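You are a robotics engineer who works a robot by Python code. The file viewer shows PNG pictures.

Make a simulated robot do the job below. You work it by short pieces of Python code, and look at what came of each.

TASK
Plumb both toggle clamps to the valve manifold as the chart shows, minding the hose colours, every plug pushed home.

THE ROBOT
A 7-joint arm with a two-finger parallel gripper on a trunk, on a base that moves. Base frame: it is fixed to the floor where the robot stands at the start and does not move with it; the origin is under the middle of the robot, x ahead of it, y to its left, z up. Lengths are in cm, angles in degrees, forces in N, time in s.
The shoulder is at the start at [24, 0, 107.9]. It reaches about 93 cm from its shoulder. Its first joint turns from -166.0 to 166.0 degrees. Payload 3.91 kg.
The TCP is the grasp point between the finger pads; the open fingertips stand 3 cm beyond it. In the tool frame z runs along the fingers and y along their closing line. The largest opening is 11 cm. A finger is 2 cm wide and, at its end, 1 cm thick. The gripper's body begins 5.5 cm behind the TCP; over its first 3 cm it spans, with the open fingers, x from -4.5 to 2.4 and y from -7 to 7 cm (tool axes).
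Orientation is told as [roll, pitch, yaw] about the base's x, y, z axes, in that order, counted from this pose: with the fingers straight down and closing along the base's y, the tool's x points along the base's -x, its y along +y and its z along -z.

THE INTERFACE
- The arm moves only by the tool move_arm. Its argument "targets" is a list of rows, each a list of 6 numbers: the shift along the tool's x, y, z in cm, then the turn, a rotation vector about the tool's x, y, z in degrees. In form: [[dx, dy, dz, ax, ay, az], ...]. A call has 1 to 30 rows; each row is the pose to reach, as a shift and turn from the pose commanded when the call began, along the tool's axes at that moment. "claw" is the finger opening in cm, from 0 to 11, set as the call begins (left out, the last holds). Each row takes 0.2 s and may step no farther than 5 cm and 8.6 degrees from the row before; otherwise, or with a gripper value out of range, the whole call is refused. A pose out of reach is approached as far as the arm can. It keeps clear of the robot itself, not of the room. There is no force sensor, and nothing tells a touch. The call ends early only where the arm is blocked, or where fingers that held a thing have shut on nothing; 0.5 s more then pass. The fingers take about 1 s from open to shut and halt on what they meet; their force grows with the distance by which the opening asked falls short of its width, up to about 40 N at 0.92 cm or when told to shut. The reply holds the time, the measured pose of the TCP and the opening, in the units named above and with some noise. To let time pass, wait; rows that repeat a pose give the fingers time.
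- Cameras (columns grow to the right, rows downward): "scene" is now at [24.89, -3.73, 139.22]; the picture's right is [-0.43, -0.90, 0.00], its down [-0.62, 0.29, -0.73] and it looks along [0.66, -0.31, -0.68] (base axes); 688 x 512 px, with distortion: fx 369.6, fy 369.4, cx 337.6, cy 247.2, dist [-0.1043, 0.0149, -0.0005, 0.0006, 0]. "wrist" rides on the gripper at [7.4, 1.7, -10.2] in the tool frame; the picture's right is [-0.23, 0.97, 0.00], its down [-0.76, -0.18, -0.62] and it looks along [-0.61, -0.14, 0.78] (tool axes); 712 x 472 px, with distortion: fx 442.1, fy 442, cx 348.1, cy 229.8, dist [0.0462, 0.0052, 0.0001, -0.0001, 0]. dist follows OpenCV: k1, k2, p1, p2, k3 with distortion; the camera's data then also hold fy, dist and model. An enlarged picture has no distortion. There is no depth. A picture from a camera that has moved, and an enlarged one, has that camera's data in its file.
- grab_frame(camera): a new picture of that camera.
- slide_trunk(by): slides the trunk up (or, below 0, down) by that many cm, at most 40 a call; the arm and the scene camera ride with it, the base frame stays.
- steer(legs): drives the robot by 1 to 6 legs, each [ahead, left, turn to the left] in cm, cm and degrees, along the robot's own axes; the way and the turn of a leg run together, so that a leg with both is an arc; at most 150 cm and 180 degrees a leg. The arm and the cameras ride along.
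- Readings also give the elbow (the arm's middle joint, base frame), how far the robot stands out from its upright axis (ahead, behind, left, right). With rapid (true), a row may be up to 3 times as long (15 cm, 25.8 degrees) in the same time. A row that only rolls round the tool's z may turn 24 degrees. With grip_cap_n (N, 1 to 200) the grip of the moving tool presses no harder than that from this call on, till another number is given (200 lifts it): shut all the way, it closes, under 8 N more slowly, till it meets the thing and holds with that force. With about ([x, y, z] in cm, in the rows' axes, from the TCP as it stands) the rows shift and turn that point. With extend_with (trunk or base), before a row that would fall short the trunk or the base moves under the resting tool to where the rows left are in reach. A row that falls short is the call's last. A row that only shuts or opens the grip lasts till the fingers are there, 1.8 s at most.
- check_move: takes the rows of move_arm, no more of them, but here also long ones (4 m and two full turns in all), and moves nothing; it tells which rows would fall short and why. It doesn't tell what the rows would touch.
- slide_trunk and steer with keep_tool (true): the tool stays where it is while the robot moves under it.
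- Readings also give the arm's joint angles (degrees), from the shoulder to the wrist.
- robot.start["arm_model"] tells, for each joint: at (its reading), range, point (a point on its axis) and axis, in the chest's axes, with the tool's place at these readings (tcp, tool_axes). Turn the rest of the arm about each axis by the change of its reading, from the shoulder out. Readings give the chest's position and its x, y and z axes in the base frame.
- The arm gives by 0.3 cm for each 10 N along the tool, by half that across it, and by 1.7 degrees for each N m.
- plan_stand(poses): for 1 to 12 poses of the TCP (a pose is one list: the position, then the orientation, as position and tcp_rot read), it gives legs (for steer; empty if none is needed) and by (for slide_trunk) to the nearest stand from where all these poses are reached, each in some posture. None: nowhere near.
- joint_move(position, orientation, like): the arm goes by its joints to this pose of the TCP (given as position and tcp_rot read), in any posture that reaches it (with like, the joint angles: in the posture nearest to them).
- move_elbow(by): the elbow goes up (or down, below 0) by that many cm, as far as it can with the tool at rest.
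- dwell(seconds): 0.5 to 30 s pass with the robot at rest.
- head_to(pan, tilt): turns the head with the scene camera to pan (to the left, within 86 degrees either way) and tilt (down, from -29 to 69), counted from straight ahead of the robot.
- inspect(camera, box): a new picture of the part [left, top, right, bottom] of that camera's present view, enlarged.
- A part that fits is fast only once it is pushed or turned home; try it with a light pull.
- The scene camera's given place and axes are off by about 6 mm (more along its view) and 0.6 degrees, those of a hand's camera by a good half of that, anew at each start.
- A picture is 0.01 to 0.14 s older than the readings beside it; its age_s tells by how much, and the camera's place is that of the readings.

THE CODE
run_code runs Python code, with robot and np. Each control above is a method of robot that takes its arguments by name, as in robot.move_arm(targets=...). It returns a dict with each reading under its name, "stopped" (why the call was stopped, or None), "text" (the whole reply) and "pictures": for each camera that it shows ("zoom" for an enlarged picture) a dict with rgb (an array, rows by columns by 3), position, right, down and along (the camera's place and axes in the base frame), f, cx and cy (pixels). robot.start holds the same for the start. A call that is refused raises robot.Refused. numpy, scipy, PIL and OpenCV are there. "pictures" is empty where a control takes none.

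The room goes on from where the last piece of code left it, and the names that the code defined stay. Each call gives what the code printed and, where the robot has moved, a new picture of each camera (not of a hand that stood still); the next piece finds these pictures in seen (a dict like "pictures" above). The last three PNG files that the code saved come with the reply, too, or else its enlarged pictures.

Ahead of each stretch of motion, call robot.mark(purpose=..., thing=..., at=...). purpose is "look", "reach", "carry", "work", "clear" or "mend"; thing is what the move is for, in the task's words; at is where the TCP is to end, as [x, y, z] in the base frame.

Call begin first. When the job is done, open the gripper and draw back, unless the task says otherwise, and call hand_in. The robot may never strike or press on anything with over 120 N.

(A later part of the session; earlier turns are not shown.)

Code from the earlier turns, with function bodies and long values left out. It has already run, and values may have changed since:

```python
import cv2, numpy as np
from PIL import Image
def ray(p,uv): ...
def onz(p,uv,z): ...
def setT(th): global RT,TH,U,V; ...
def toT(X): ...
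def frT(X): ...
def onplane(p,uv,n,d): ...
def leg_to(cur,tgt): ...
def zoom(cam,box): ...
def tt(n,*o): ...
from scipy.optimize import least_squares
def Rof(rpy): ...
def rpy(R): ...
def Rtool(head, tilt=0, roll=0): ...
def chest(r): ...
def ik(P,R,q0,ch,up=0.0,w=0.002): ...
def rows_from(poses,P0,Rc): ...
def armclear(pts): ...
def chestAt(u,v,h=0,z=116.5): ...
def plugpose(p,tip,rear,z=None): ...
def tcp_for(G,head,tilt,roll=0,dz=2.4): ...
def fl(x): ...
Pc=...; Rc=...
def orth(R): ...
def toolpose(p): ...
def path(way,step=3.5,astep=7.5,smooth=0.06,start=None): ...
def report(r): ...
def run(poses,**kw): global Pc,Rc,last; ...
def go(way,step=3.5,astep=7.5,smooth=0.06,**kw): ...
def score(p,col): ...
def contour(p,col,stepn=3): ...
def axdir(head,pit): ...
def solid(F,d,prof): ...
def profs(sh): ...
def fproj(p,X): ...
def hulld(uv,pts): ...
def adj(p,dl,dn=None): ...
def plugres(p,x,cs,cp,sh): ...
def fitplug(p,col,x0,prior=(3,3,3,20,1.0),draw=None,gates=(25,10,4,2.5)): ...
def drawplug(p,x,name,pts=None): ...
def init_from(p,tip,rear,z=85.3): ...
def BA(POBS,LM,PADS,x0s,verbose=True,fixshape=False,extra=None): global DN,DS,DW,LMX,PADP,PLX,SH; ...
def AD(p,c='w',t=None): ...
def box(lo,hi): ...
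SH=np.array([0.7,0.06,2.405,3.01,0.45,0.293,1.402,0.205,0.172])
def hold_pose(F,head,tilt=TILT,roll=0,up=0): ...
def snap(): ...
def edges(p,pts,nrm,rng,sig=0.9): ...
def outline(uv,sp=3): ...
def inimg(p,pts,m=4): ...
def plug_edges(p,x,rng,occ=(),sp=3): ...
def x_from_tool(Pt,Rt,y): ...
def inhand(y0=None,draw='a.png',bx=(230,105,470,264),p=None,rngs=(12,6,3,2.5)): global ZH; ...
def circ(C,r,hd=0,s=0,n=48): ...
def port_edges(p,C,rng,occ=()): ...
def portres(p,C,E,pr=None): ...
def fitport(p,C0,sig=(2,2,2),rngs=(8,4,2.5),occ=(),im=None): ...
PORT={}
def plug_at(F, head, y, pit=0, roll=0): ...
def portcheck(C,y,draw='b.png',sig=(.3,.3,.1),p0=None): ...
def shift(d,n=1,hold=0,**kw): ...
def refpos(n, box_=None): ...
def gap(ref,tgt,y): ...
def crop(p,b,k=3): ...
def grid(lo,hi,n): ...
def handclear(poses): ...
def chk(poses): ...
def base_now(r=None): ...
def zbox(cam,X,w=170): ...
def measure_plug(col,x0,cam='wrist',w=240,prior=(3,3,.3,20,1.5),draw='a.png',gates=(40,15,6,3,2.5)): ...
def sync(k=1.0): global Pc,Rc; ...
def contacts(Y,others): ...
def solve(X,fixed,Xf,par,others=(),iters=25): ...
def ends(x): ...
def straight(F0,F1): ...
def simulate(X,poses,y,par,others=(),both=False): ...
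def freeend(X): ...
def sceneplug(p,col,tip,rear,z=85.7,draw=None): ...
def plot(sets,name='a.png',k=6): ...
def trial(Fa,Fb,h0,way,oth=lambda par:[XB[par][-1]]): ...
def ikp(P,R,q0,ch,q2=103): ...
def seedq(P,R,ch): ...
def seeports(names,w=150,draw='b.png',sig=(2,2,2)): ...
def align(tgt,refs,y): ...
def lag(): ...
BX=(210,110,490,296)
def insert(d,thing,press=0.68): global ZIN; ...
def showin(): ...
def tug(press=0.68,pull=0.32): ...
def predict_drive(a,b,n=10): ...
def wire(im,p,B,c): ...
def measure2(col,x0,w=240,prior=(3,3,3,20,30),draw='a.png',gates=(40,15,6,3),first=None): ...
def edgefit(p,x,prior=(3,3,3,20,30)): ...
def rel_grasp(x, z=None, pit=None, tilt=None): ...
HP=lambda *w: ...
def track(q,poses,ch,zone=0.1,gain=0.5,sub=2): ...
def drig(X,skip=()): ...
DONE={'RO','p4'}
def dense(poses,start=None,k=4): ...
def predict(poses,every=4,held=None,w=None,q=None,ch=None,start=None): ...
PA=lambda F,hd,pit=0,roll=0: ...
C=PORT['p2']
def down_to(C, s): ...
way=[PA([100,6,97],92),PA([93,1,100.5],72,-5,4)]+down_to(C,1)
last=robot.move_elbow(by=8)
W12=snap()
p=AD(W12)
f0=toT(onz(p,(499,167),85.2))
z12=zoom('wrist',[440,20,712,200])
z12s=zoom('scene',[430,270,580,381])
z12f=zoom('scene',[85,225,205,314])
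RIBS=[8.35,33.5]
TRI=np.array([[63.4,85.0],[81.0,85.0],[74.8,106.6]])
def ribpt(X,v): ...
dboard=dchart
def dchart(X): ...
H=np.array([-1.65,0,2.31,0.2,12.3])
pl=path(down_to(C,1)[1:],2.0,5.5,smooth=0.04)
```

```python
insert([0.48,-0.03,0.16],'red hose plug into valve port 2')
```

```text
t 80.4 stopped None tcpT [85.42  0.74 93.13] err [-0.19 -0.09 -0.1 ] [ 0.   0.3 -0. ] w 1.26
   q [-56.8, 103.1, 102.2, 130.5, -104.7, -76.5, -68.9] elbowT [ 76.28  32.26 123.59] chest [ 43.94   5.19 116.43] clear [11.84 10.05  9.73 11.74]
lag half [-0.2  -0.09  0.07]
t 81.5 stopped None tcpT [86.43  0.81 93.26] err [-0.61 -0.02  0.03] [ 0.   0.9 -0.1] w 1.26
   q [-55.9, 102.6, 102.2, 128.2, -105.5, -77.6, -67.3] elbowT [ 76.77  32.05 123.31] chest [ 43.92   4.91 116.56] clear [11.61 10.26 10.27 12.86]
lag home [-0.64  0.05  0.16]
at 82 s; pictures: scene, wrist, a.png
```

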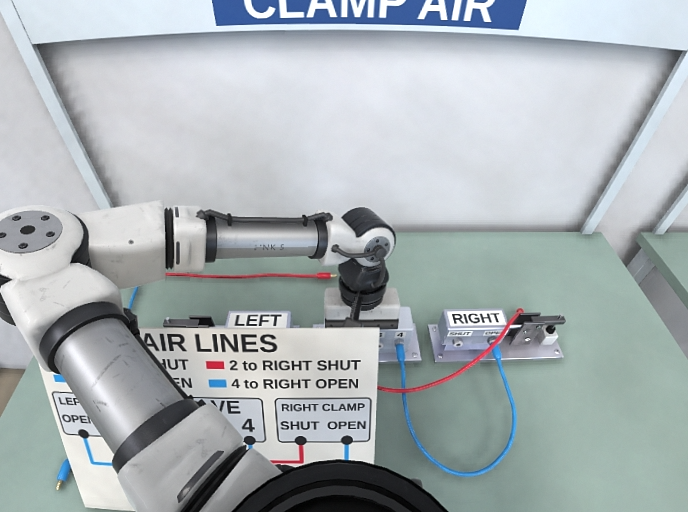

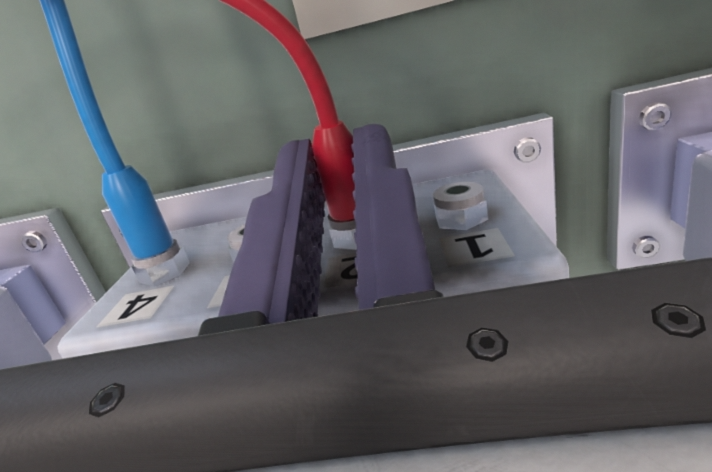

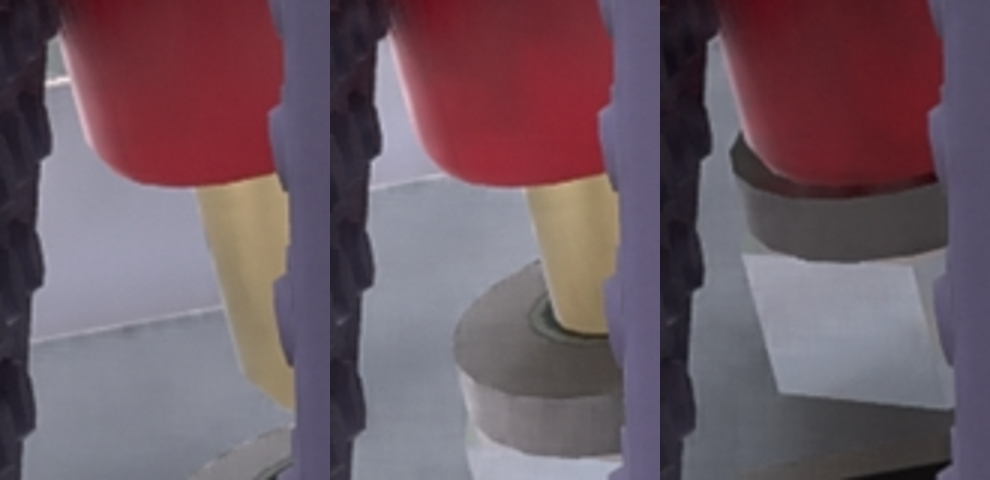

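```python
tug(pull=0.3)
z13=zoom('scene',[460,275,575,361]);Image.fromarray(z13['rgb']).save('b.png')
```

```text
t 82.4 stopped None tcpT [86.38  0.8  93.22] err [ 0.32 -0.02 -0.01] [-0.  -0.3  0.1] w 1.26
   q [-56.5, 102.8, 102.0, 129.3, -104.3, -76.8, -68.3] elbowT [ 76.47  32.48 123.66] chest [ 43.89   5.18 116.43] clear [11.64 10.05  9.93 12.37]
lag pull [ 0.35 -0.07 -0.11]
at 82 s; pictures: scene, wrist, a.png, b.png
```

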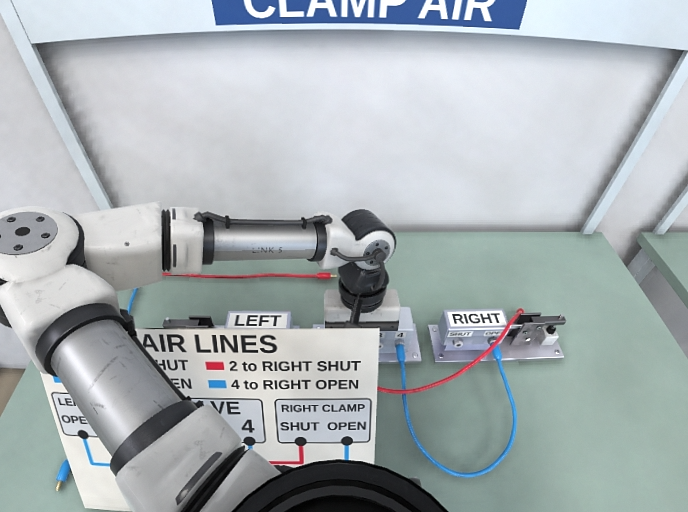

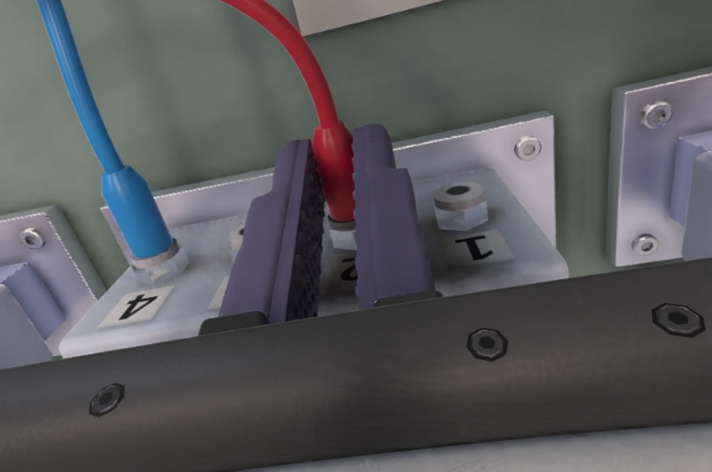

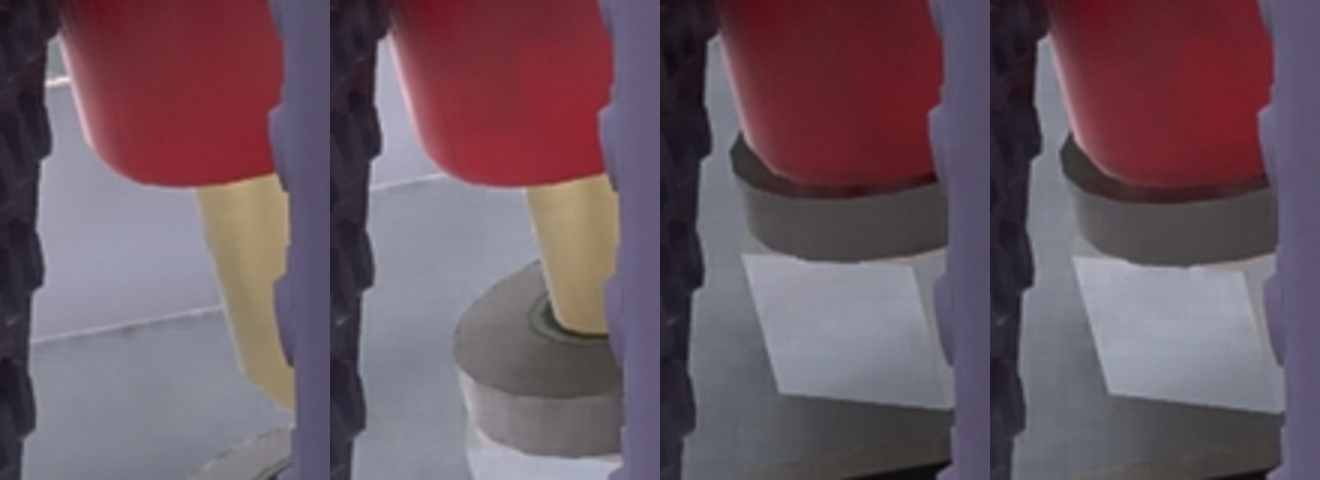

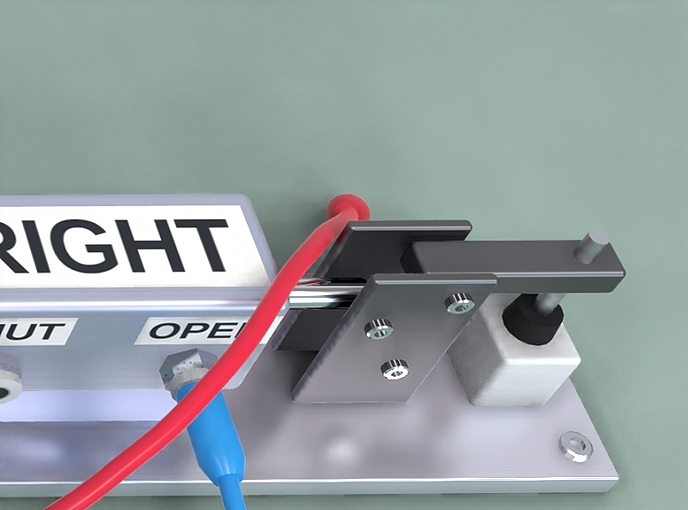

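```python
robot.mark(purpose='clear',thing='red hose plug in valve port 2',at=fl(Pc+frT([1.5,0,8])))
run([(Pc+U*0.32,Rc)],claw=3.2)
Image.fromarray(zoom('wrist',BX)['rgb']).save('a.png')
z13=zoom('scene',[460,275,575,361]);Image.fromarray(z13['rgb']).save('b.png')
o,v=ray(AD(z13,'s'),(348,212));d=toT(v);F=toT(onz(AD(z13,'s'),(348,212),86.2));xR=np.r_[F,np.degrees(np.arctan2(d[1],d[0])),np.degrees(np.arcsin(d[2]))];print(xR)
def yfor(rel,depth=2.3,back=1.75):
    a=np.radians(rel);return np.array([-back*np.cos(a),0,depth-back*np.sin(a),0,rel])
sync()
for rel in (-25,-18):
    yy=yfor(rel);P,R=plug_at(xR[:3],xR[3],yy,xR[4])
    pl=path([PA([87.3,0.85,94],0,-4),PA([89,-2,100],-5,-6),(P+frT([-1,4,12]),R),(P-R[:,2]*4,R)],3.2,6,smooth=0.04);print(rel);q=predict(pl+[(P,R)],4)
    for roll in (0,20):
        P2,R2=plug_at(PORT['RS']-[2,0,0],0,yy,0,roll)
        for q2 in (103,110):
            qq,e,pts=ikp(P2,R2,seedq(P2,R2,chest(last)),chest(last),q2);print('   RS',roll,qq.round(0),'%.2f'%e,pts[3].round(0),armclear(pts).round(1))
```

```text
t 83.3 stopped None tcpT [86.43  0.82 93.23] err [ 0.05 -0.    0.  ] [-0.1   0.1   0.02] w 3.25
   q [-56.4, 102.6, 102.0, 128.9, -104.6, -77.1, -68.0] elbowT [ 76.79  32.59 123.7 ] chest [ 43.8    5.05 116.51] clear [11.63 10.05  9.96 12.46]
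[ 96.98 -33.17  86.2  -42.77 -47.26]
-25
3 [ 88.5  -3.3 102.4] [ -48.  107.   92.  119. -121.  -89.  -61.] elbow [ 79.  28. 127.] [13.4 15.2 16.6 15.7]
7 [ 91.9 -15.4 102.2] [ -24.  105.   95.  103. -120.  -95.  -53.] elbow [ 87.  16. 125.] [10.7 16.5 19.9 25.3]
11 [ 95.3 -27.5 101.5] [   0.  106.  105.   78. -122.  -98.  -34.] elbow [ 89.   1. 126.] [10.7 17.5 23.2 37.4]
15 [ 97.9 -34.   93.3] [  15.   98.  114.   57. -120.  -95.  -25.] elbow [ 87.  -8. 120.] [ 8.  14.9 25.  44.6]
16 [ 96.7 -33.   89.6] [  13.   96.  115.   61. -118.  -91.  -26.] elbow [ 88.  -7. 119.] [ 6.9 14.  23.8 43.9]
rows 17 min arm [ 6.91 10.92 10.9  12.57] chart {'fing': 6.7, 'body': 8.1, 'cam': 2.5, 'wrist': 7.5} rig {'fing': 0.65, 'body': 4.17}
   RS 0 [ -21.  103.  106.  142.  -64.  -84. -125.] 0.00 [ 88.  14. 124.] [ 9.4 10.9  7.1 16.6]
   RS 0 [ -19.  110.  109.  142.  -66.  -77. -128.] 0.00 [ 87.  12. 128.] [12.  12.8  8.6 16.6]
   RS 20 [  -8.  103.  108.  132.  -77.  -98. -120.] 0.00 [ 89.   6. 124.] [ 9.2 12.2 11.7 21.7]
   RS 20 [  -5.  110.  112.  132.  -81.  -90. -121.] 0.00 [ 88.   4. 128.] [11.8 14.1 13.4 21.7]
-18
3 [ 88.6  -3.5 102.4] [ -48.  107.   92.  119. -121.  -89.  -61.] elbow [ 80.  28. 127.] [13.3 15.2 16.7 15.9]
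7 [ 92.1 -15.7 102.1] [ -22.  105.   97.   99. -122.  -97.  -51.] elbow [ 87.  14. 126.] [10.7 16.8 20.3 26.4]
11 [ 95.6 -27.9 101.3] [   7.  109.  114.   70. -130. -101.  -28.] elbow [ 88.  -2. 127.] [11.4 18.  24.7 39.2]
15 [ 98.4 -34.5  93. ] [  24.   97.  124.   42. -129. -102.  -17.] elbow [ 85. -13. 119.] [ 9.5 16.1 26.9 46.9]
16 [ 96.9 -33.1  89.5] [  20.   96.  123.   50. -127.  -97.  -20.] elbow [ 86. -10. 118.] [ 8.1 14.9 25.5 45.7]
rows 17 min arm [ 8.1  10.93 10.91 12.57] chart {'fing': 6.7, 'body': 8.1, 'cam': 2.5, 'wrist': 7.5} rig {'fing': 0.59, 'body': 4.24}
   RS 0 [ -24.  103.  104.  139.  -72.  -79. -119.] 0.00 [ 88.  16. 124.] [ 9.6 11.7  7.9 16.6]
   RS 0 [ -22.  110.  107.  139.  -74.  -72. -121.] 0.00 [ 87.  14. 128.] [12.2 13.6  9.2 16.6]
   RS 20 [ -10.  103.  107.  129.  -83.  -95. -116.] 0.00 [ 89.   7. 124.] [ 9.3 12.8 12.2 22.2]
   RS 20 [  -7.  110.  111.  129.  -87.  -87. -116.] 0.00 [ 88.   6. 128.] [11.8 14.6 13.8 22.2]
at 83 s; pictures: scene, wrist, a.png, b.png
```

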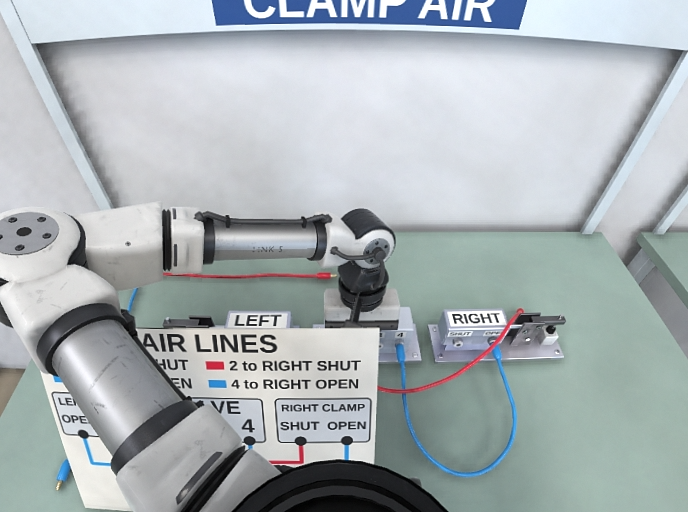

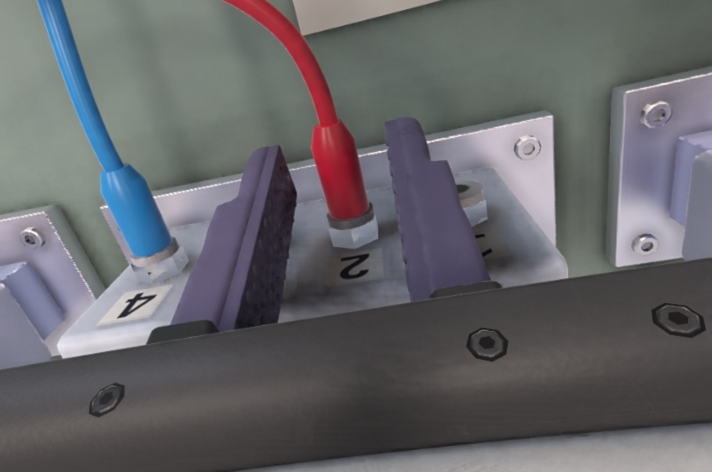

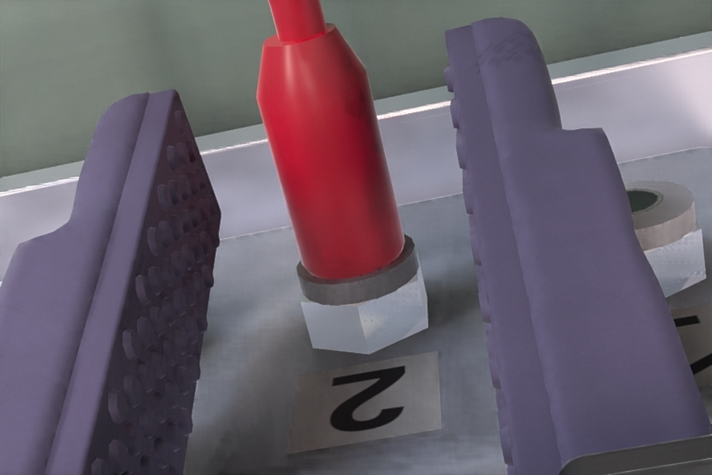

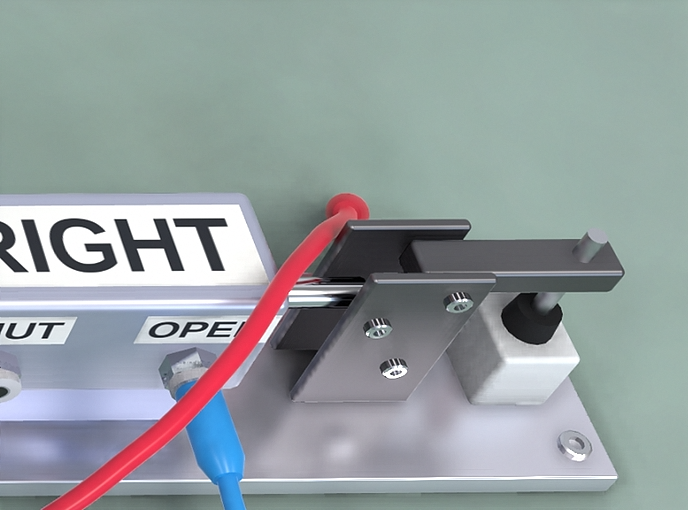

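```python
DONE.add('p2');yy=yfor(-18);P,R=plug_at(xR[:3],xR[3],yy,xR[4])
robot.mark(purpose='reach',thing='red hose plug for RIGHT SHUT',at=fl(P))
pl=path([PA([87.3,0.85,94],0,-4),PA([89,-2,99.5],-5,-6),(P+frT([-0.5,4,11]),R),(P-R[:,2]*3+frT([0,0,4]),R)],3.2,6,smooth=0.04);predict(pl,4);chk(pl)
run(pl)
z14=zbox('wrist',xR[:3],300);Image.fromarray(z14['rgb']).save('b.png')
xR2,y=measure2('red',xR)
```

```text
3 [ 88.7  -3.7 102. ] [ -47.  107.   92.  118. -120.  -89.  -61.] elbow [ 80.  28. 127.] [13.  15.  16.6 16.1]
7 [ 92.4 -15.8 101.3] [ -21.  105.   97.   99. -121.  -96.  -51.] elbow [ 88.  14. 125.] [10.4 16.5 20.1 26.6]
11 [ 96.1 -27.9 100.4] [   7.  108.  114.   69. -129. -101.  -28.] elbow [ 88.  -3. 126.] [10.9 17.5 24.5 39.5]
14 [ 98.  -34.1  96.1] [  22.  101.  124.   46. -132. -103.  -18.] elbow [ 86. -12. 122.] [10.2 16.8 27.1 46. ]
rows 15 min arm [10.22 10.92 10.9  12.57] chart {'fing': 6.7, 'body': 8.1, 'cam': 2.5, 'wrist': 7.5} rig {'fing': 0.65, 'body': 4.59}
every row is in reach
t 86.8 stopped None tcpT [ 97.86 -34.25  96.  ] err [-0.14 -0.13 -0.11] [ 0.09 -0.03 -0.07] w 3.25
   q [19.3, 94.5, 106.5, 46.0, -115.6, -108.7, -22.2] elbowT [ 86.45 -10.37 118.34] chest [ 43.81   5.06 116.55] clear [ 8.04 14.87 26.03 46.03]
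colour [ 97.06 -33.13  85.72 -42.48 -44.95] edge [ 97.08 -33.1   86.04 -42.44 -46.21] mad 0.18 
   in tool [ -3.77   0.11   9.14   0.2  -16.9 ] camTCP-cmd [-0.14  0.13 -0.26]
at 87 s; pictures: scene, wrist, b.png, a.png
```

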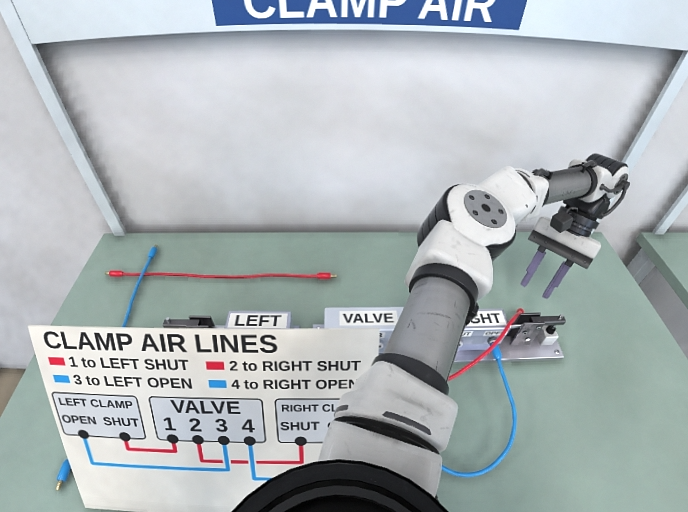

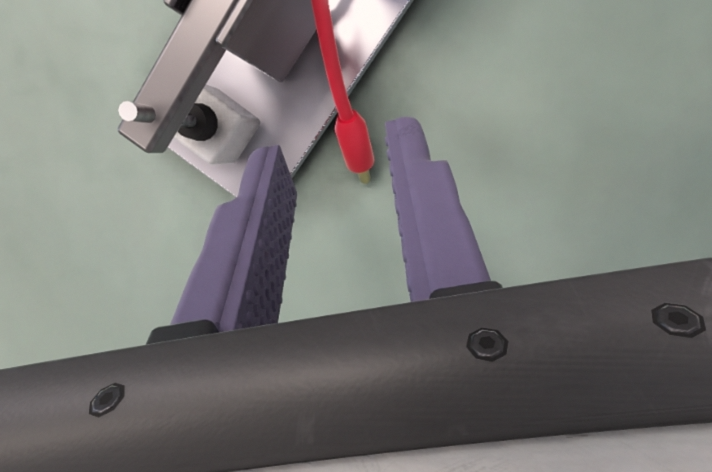

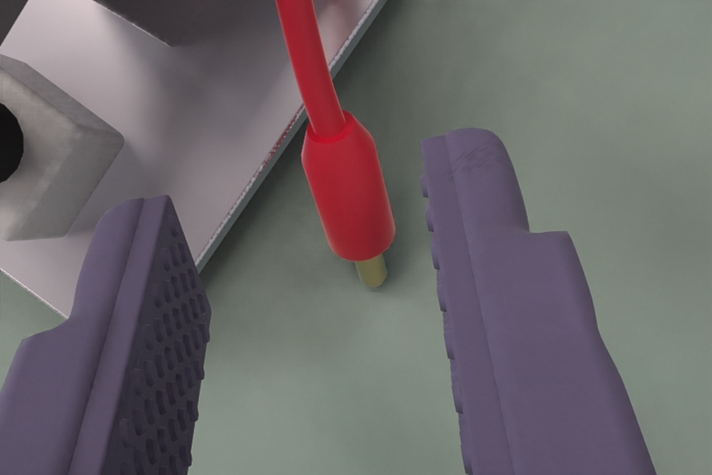

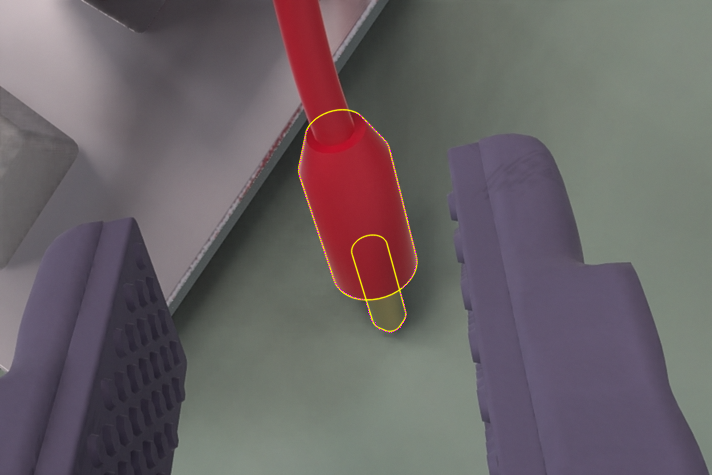

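```python
Pt,Rt=toolpose(snap());off=Pc-Pt
last=robot.move_elbow(by=4);report(last)
P,R=plug_at(xR2[:3],xR2[3],yy,xR2[4]);P=P+off
pl=path([(P-R[:,2]*2,R),(P,R)],2,5);predict(pl,2);run(pl)
xR3,yR=measure2('red',xR2)
```

```text
t 87.7 stopped None tcpT [ 97.86 -34.25  96.02] err [-0.14 -0.13 -0.09] [-0.05 -0.18  0.13] w 3.25
   q [23.2, 102.3, 127.5, 46.2, -134.7, -101.5, -17.2] elbowT [ 85.45 -12.02 122.13] chest [ 43.78   5.04 116.5 ] clear [10.66 17.23 27.28 46.02]
1 [ 97.9 -33.9  93.6] [  22.   99.  124.   47. -130. -100.  -18.] elbow [ 86. -11. 120.] [ 9.4 16.1 26.5 46. ]
3 [ 97.4 -33.4  90.3] [  20.   97.  123.   50. -128.  -97.  -20.] elbow [ 86. -10. 119.] [ 8.3 15.1 25.7 45.8]
4 [ 97.1 -33.1  89.6] [  19.   96.  122.   51. -127.  -96.  -21.] elbow [ 87. -10. 119.] [ 8.  14.8 25.4 45.5]
rows 5 min arm [ 8.02 14.84 25.38 45.54] chart {'fing': 40.2, 'body': 40.0, 'cam': 35.1, 'wrist': 40.5} rig {'fing': 0.68, 'body': 4.37}
t 89.3 stopped None tcpT [ 97.   -33.14  89.4 ] err [-0.13  0.01 -0.19] [-0.01 -0.01  0.04] w 3.25
   q [19.7, 96.9, 123.7, 51.8, -128.0, -95.2, -20.7] elbowT [ 86.59  -9.86 119.21] chest [ 43.85   5.12 116.53] clear [ 8.17 15.01 25.43 45.49]
colour [ 96.91 -33.25  85.77 -42.02 -44.44] edge [ 96.91 -33.19  86.04 -42.38 -45.77] mad 0.32 
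   in tool [ -1.74  -0.08   2.89  -0.   -17.6 ] camTCP-cmd [-0.3   0.12 -0.17]
at 89 s; pictures: scene, wrist, a.png
```

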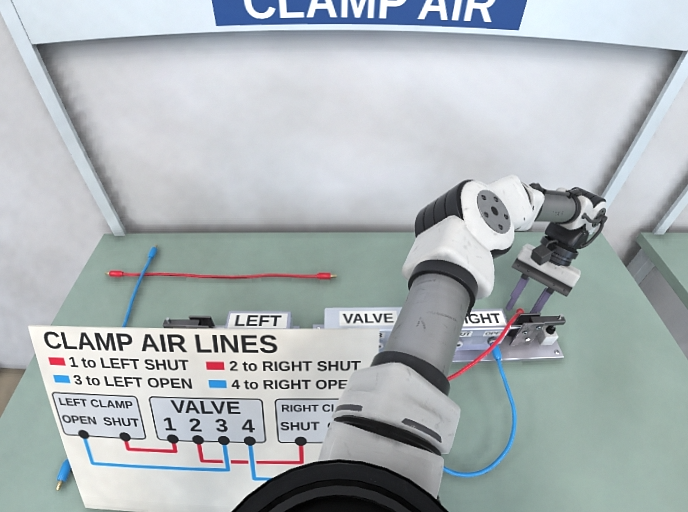

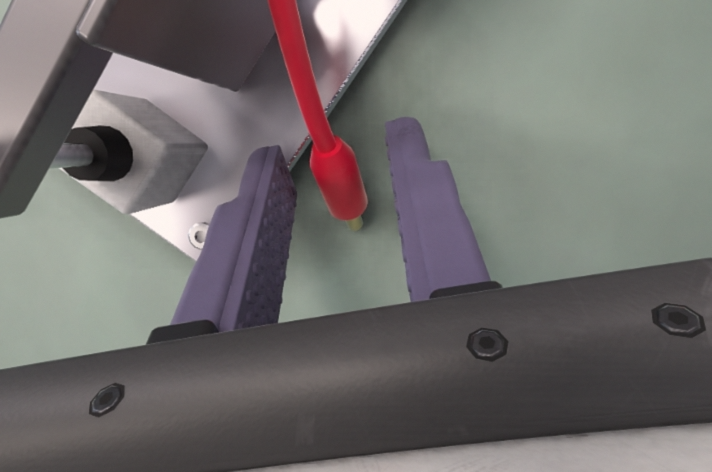

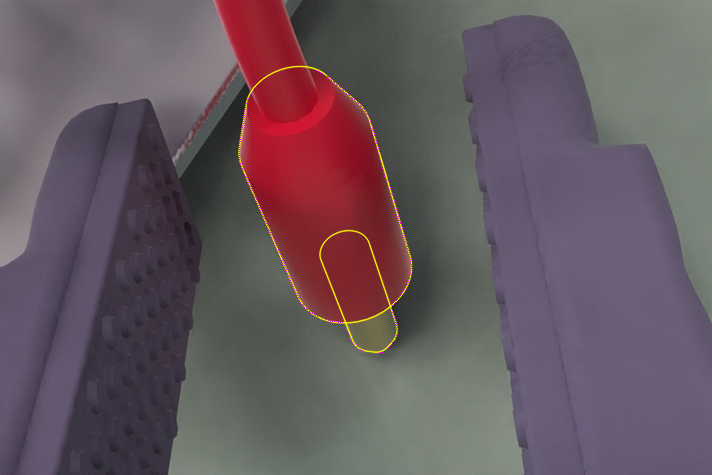

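```python
run([(Pc,Rc)],claw=0)
Y0=np.array([-1.76,0,2.92,0,-17.]);H=Y0.copy();y=inhand(bx=BX)
sync();C=PORT['RS']
way=[PA([97,-33,95],-42,-36),PA([93,-29,101],-33,-24,6),PA([85,-23,98],-15,-10,12),PA(C+[-3,-0.8,1.5],-2,-1,15),PA(C+[-1.9,0,0],0,0,15)]
pl=path(way,2.6,5.5,smooth=0.04);predict(pl,3,held=H);chk(pl)
```

```text
t 90.0 stopped None tcpT [ 96.96 -33.14  89.61] err [-0.17  0.01  0.02] [-0.01 -0.01  0.04] w 1.25
   q [19.6, 97.0, 123.7, 51.8, -128.0, -95.3, -20.7] elbowT [ 86.59  -9.86 119.21] chest [ 43.86   5.12 116.53] clear [ 8.16 15.01 25.42 45.44]
plug [ 97.02 -33.14  86.14 -43.2  -47.39] in tool [ -1.68   0.     2.84  -0.58 -19.25] mad 0.22 83 6 sd [0.07 0.02 0.09 0.32 1.11]
2 [ 96.6 -32.7  95.7] [  13.  105.  119.   65. -128.  -91.  -26.] elbow [ 87.  -6. 124.] [10.2 16.9 25.  42.5]
5 [ 93.6 -30.1 101.8] [   1.  112.  107.   85. -120.  -87.  -44.] elbow [ 87.   1. 129.] [12.7 19.7 23.8 36.9]
8 [ 88.1 -26.3 102.7] [  -9.  109.   95.  107. -106.  -89.  -71.] elbow [ 88.   6. 128.] [12.  19.1 20.2 30.1]
11 [ 82.8 -22.3  99.6] [-11. 108.  95. 124. -96. -89. -97.] elbow [ 88.   8. 127.] [11.7 16.9 16.6 24.6]
14 [ 82.5 -17.9  93.7] [ -12.  107.  105.  131.  -85.  -88. -115.] elbow [ 89.   9. 126.] [10.9 13.7 12.6 21.3]
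15 [ 83.  -17.4  92.7] [ -12.  106.  107.  131.  -83.  -88. -116.] elbow [ 89.   9. 126.] [10.6 13.3 12.  21. ]
rows 16 min arm [ 8.31 13.31 12.03 20.99] chart {'fing': 17.7, 'body': 14.5, 'cam': 15.8, 'wrist': 15.9} rig {'fing': 1.09, 'body': 4.53, 'plug': 0.5}
every row is in reach
at 90 s; pictures: scene, wrist, a.png
```

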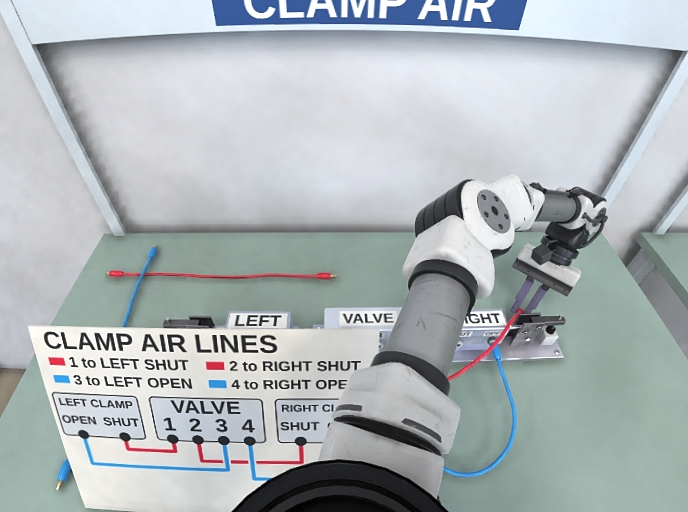

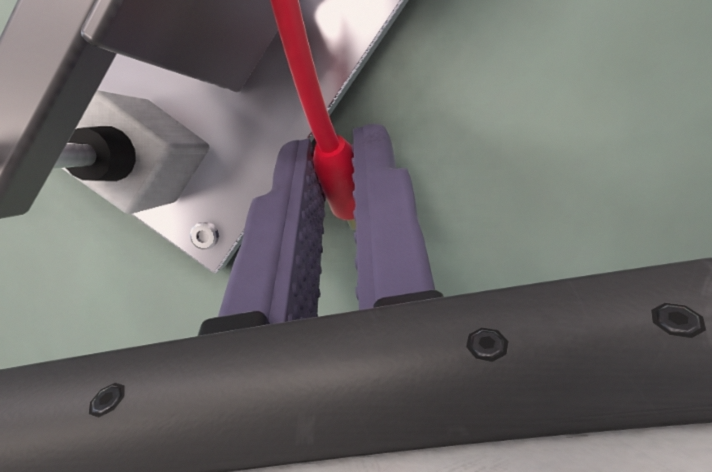

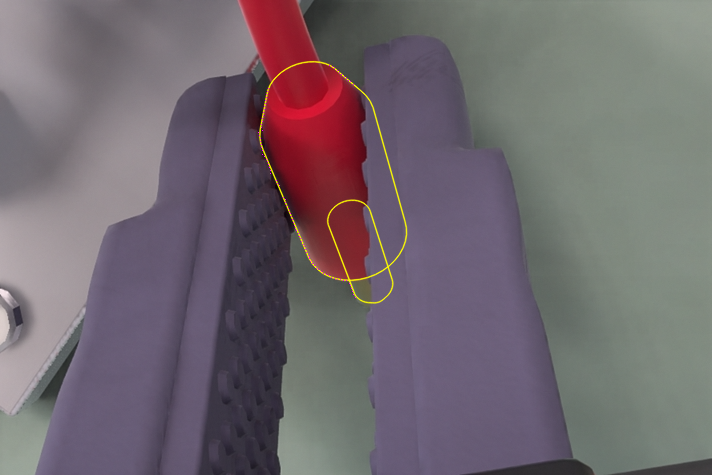

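```python
H=np.array([-1.72,0,2.88,0,-18.3])
way=[PA([97,-33,95],-42,-36),PA([93,-29,101],-33,-24,6),PA([85,-23,98],-15,-10,12),PA(C+[-3.2,-0.8,1.5],-2,-1,15),PA(C+[-2.05,0,0],0,0,15)]
robot.mark(purpose='carry',thing='red hose plug to RIGHT SHUT',at=fl(way[-1][0]))
go(way,2.4,5,smooth=0.04)
y=inhand(bx=BX,draw='b.png');portcheck(C,H,draw='a.png')
zs=zbox('scene',C-[2,0,0],115);Image.fromarray(zs['rgb']).save('c.png')
```

```text
t 94.1 stopped None tcpT [ 82.92 -17.34  92.62] err [0.06 0.03 0.04] [ 0.03 -0.15 -0.2 ] w 1.25
   q [-11.6, 106.8, 107.3, 131.7, -82.1, -87.9, -117.3] elbowT [ 88.52   8.37 125.53] chest [ 43.87   5.08 116.42] clear [10.68 13.23 11.96 20.91]
plug [ 85.37 -16.8   90.48   0.29  -1.94] in tool [ -1.64   0.04   2.8   -0.03 -20.51] mad 0.29 85 3 sd [0.11 0.03 0.14 0.34 1.4 ]
port [ 87.5  -16.84  90.47] mad 0.56 [0, 25] tip [ 86.87 -16.83  90.43] port-tip [ 0.62 -0.01  0.03] port-front [ 2.02 -0.01  0.04] camTCP-cmd [ 0.06 -0.02 -0.04]
at 94 s; pictures: scene, wrist, b.png, a.png, c.png
```

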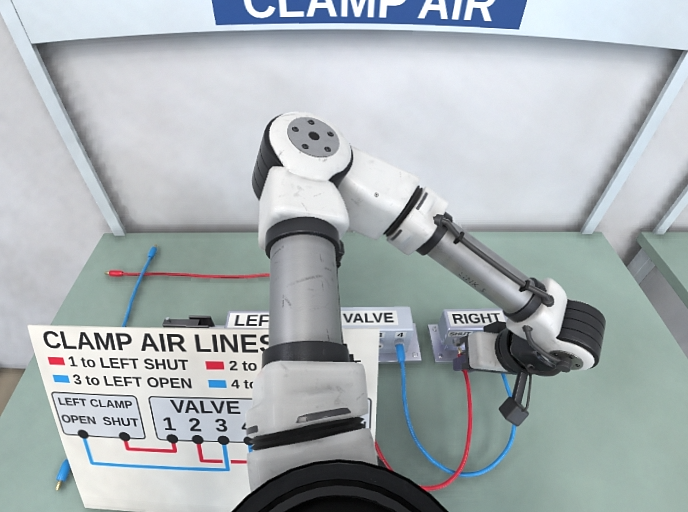

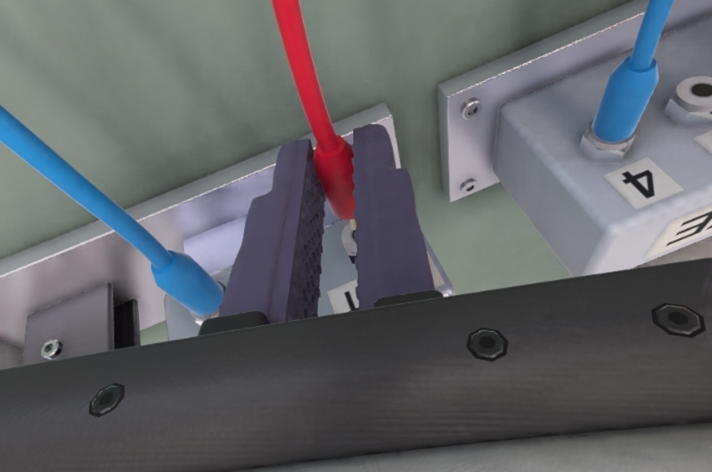

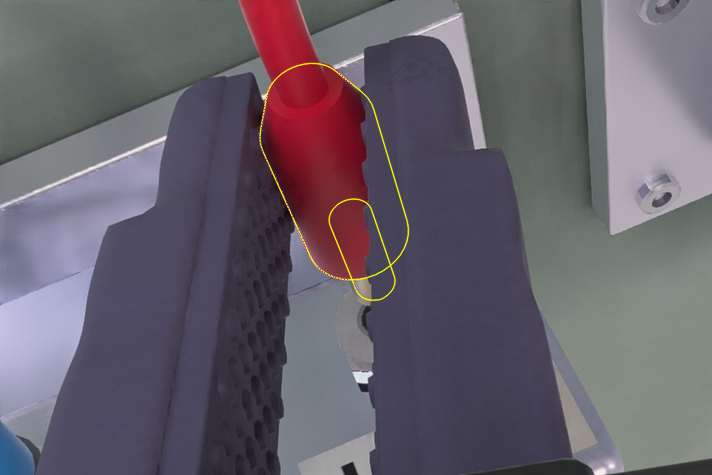

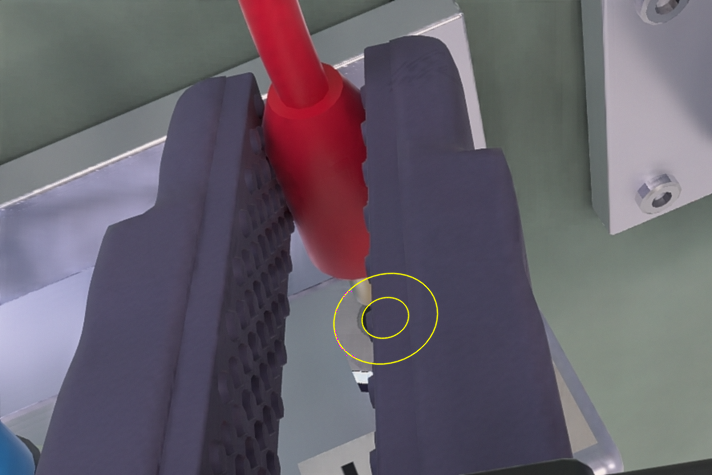

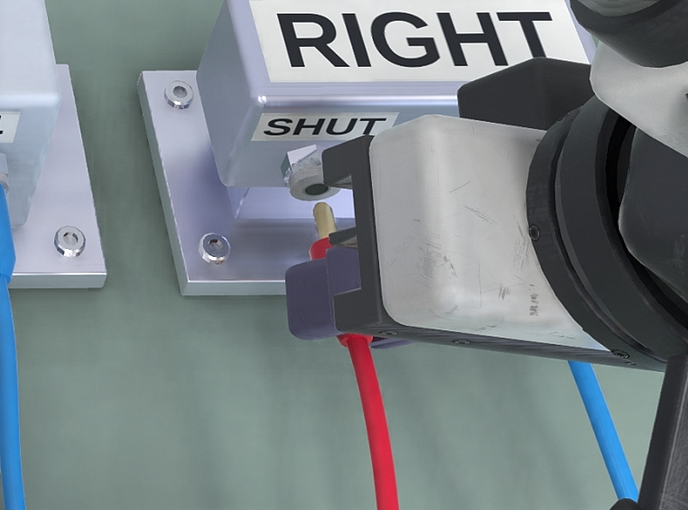

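```python
p=AD(zs,'s');im=zs['rgb'].copy();occ=[np.array([[322,150],[370,130],[370,340],[335,335],[326,232],[322,180]],float),np.array([[287,266],[330,252],[340,338],[290,338]],float)]
Cs,E,e=fitport(p,C,sig=(1,1,.003),occ=occ,im=im,rngs=(8,4,2.5));print(Cs,e)
x0=np.r_[Cs+[-2.05,0,0],0,-1];xx=x0.copy()
for g in (6,3,2):
    cs,cp=plug_edges(p,xx,g,occ=occ,sp=1.5);xx=least_squares(lambda a:np.r_[plugres(p,a,cs,cp,SH),3*(a-x0)/[1,.003,1,.3,2]],xx,loss='soft_l1',f_scale=g/3).x
print(xx,'port-tip',Cs-toT(frT(xx[:3])+1.4*axdir(xx[3],xx[4])))
p['rgb']=im;Image.fromarray(drawplug(p,xx,None,np.vstack([cs,cp]))[140:360,250:420]).resize((680,880),Image.BICUBIC).save('a.png')
```

```text
[ 87.47 -16.77  90.46] 0.4189801199784142
[ 85.5  -16.77  90.5    0.02  -1.16] port-tip [ 0.57 -0.   -0.02]
at 94 s; pictures: a.png
```

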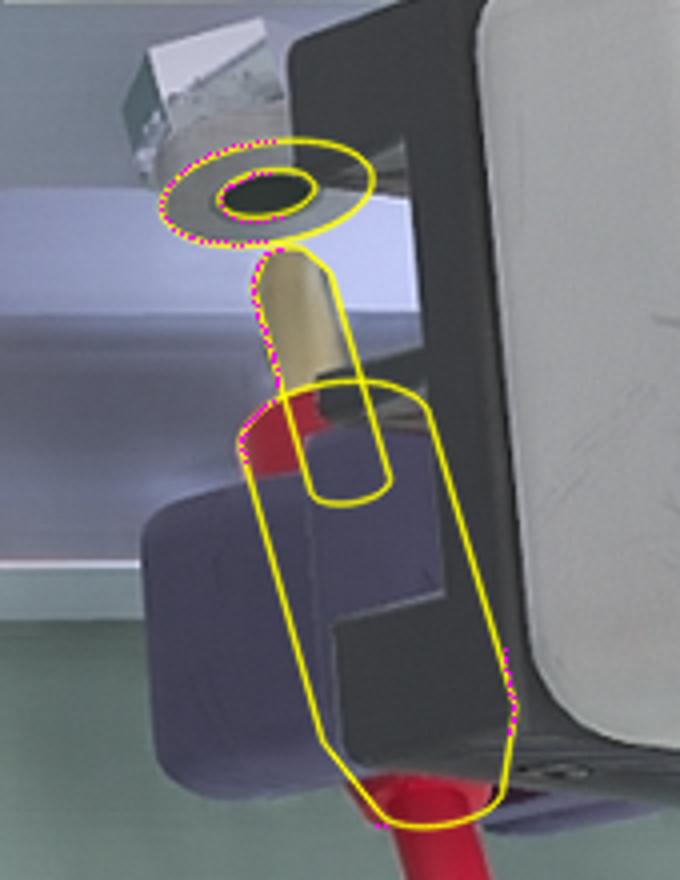

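```python
insert([0.6,0,0.02],'red hose plug into RIGHT SHUT',press=0.72)
zs1=zbox('scene',C-[2,0,0],115);Image.fromarray(crop(zs1,(240,110,420,300),4)).save('c.png')
```

```text
t 95.3 stopped None tcpT [ 84.03 -17.48  92.66] err [-0.08 -0.11  0.06] [0.43 0.12 0.23] w 1.25
   q [-12.3, 106.7, 107.3, 130.0, -82.2, -87.8, -115.1] elbowT [ 88.85   8.79 125.82] chest [ 43.84   5.11 116.42] clear [10.66 13.47 12.18 21.2 ]
lag half [-0.18 -0.05  0.07]
t 96.3 stopped None tcpT [ 84.83 -17.42  92.68] err [-0.75 -0.05  0.08] [0.11 0.85 0.2 ] w 1.25
   q [-13.0, 107.1, 107.5, 128.7, -82.9, -86.4, -113.0] elbowT [ 88.29   9.22 125.96] chest [ 43.64   5.16 116.5 ] clear [10.97 13.74 12.38 21.3 ]
lag home [-0.81  0.03  0.15]
at 96 s; pictures: scene, wrist, a.png, c.png
```

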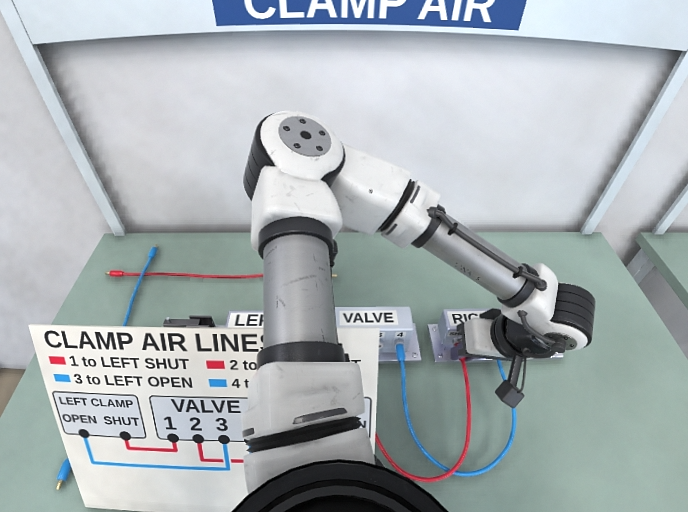

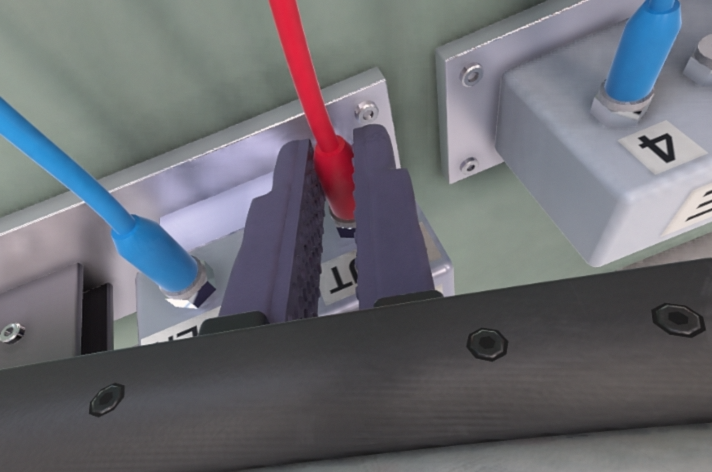

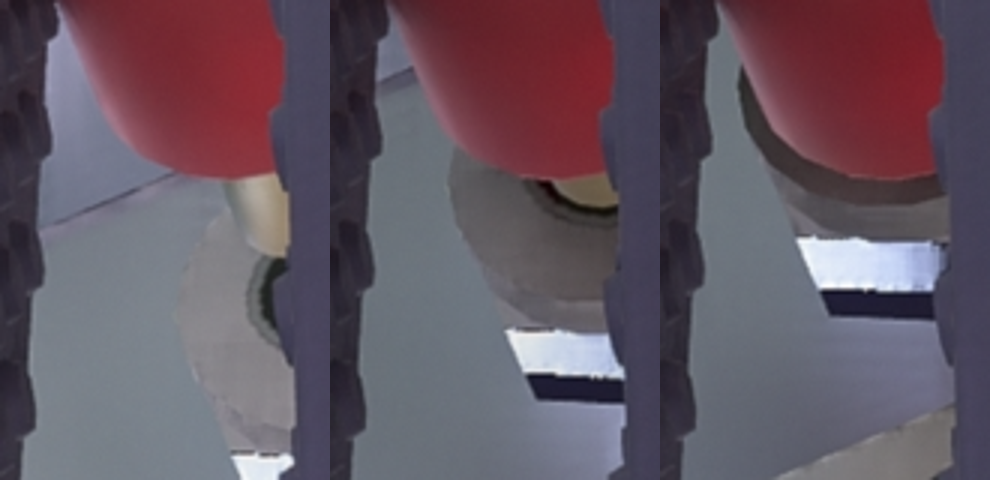

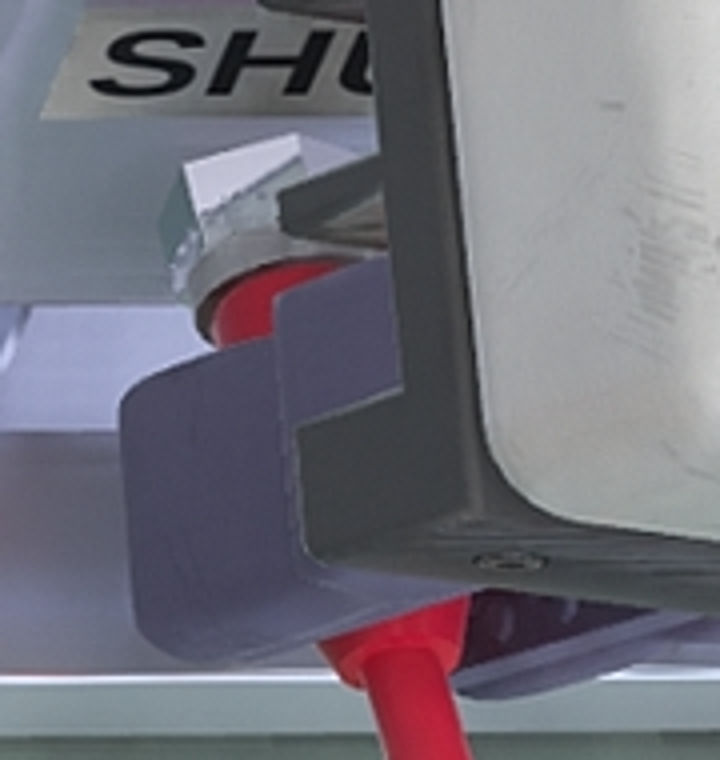

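```python
tug(press=0.76,pull=0.3)
zs2=zbox('scene',C-[2,0,0],115);Image.fromarray(np.hstack([crop(z,(260,130,380,290),4) for z in (zs1,zs2)])).save('c.png')
```

```text
t 97.2 stopped None tcpT [ 84.78 -17.41  92.63] err [ 0.26 -0.04  0.03] [-0.05  0.06  0.27] w 1.25
   q [-12.7, 107.1, 107.5, 129.4, -81.9, -87.0, -114.4] elbowT [ 88.34   8.87 125.92] chest [ 43.94   5.15 116.48] clear [10.83 13.76 12.39 21.27]
lag pull [ 0.25 -0.01  0.04]
at 97 s; pictures: scene, wrist, a.png, c.png
```

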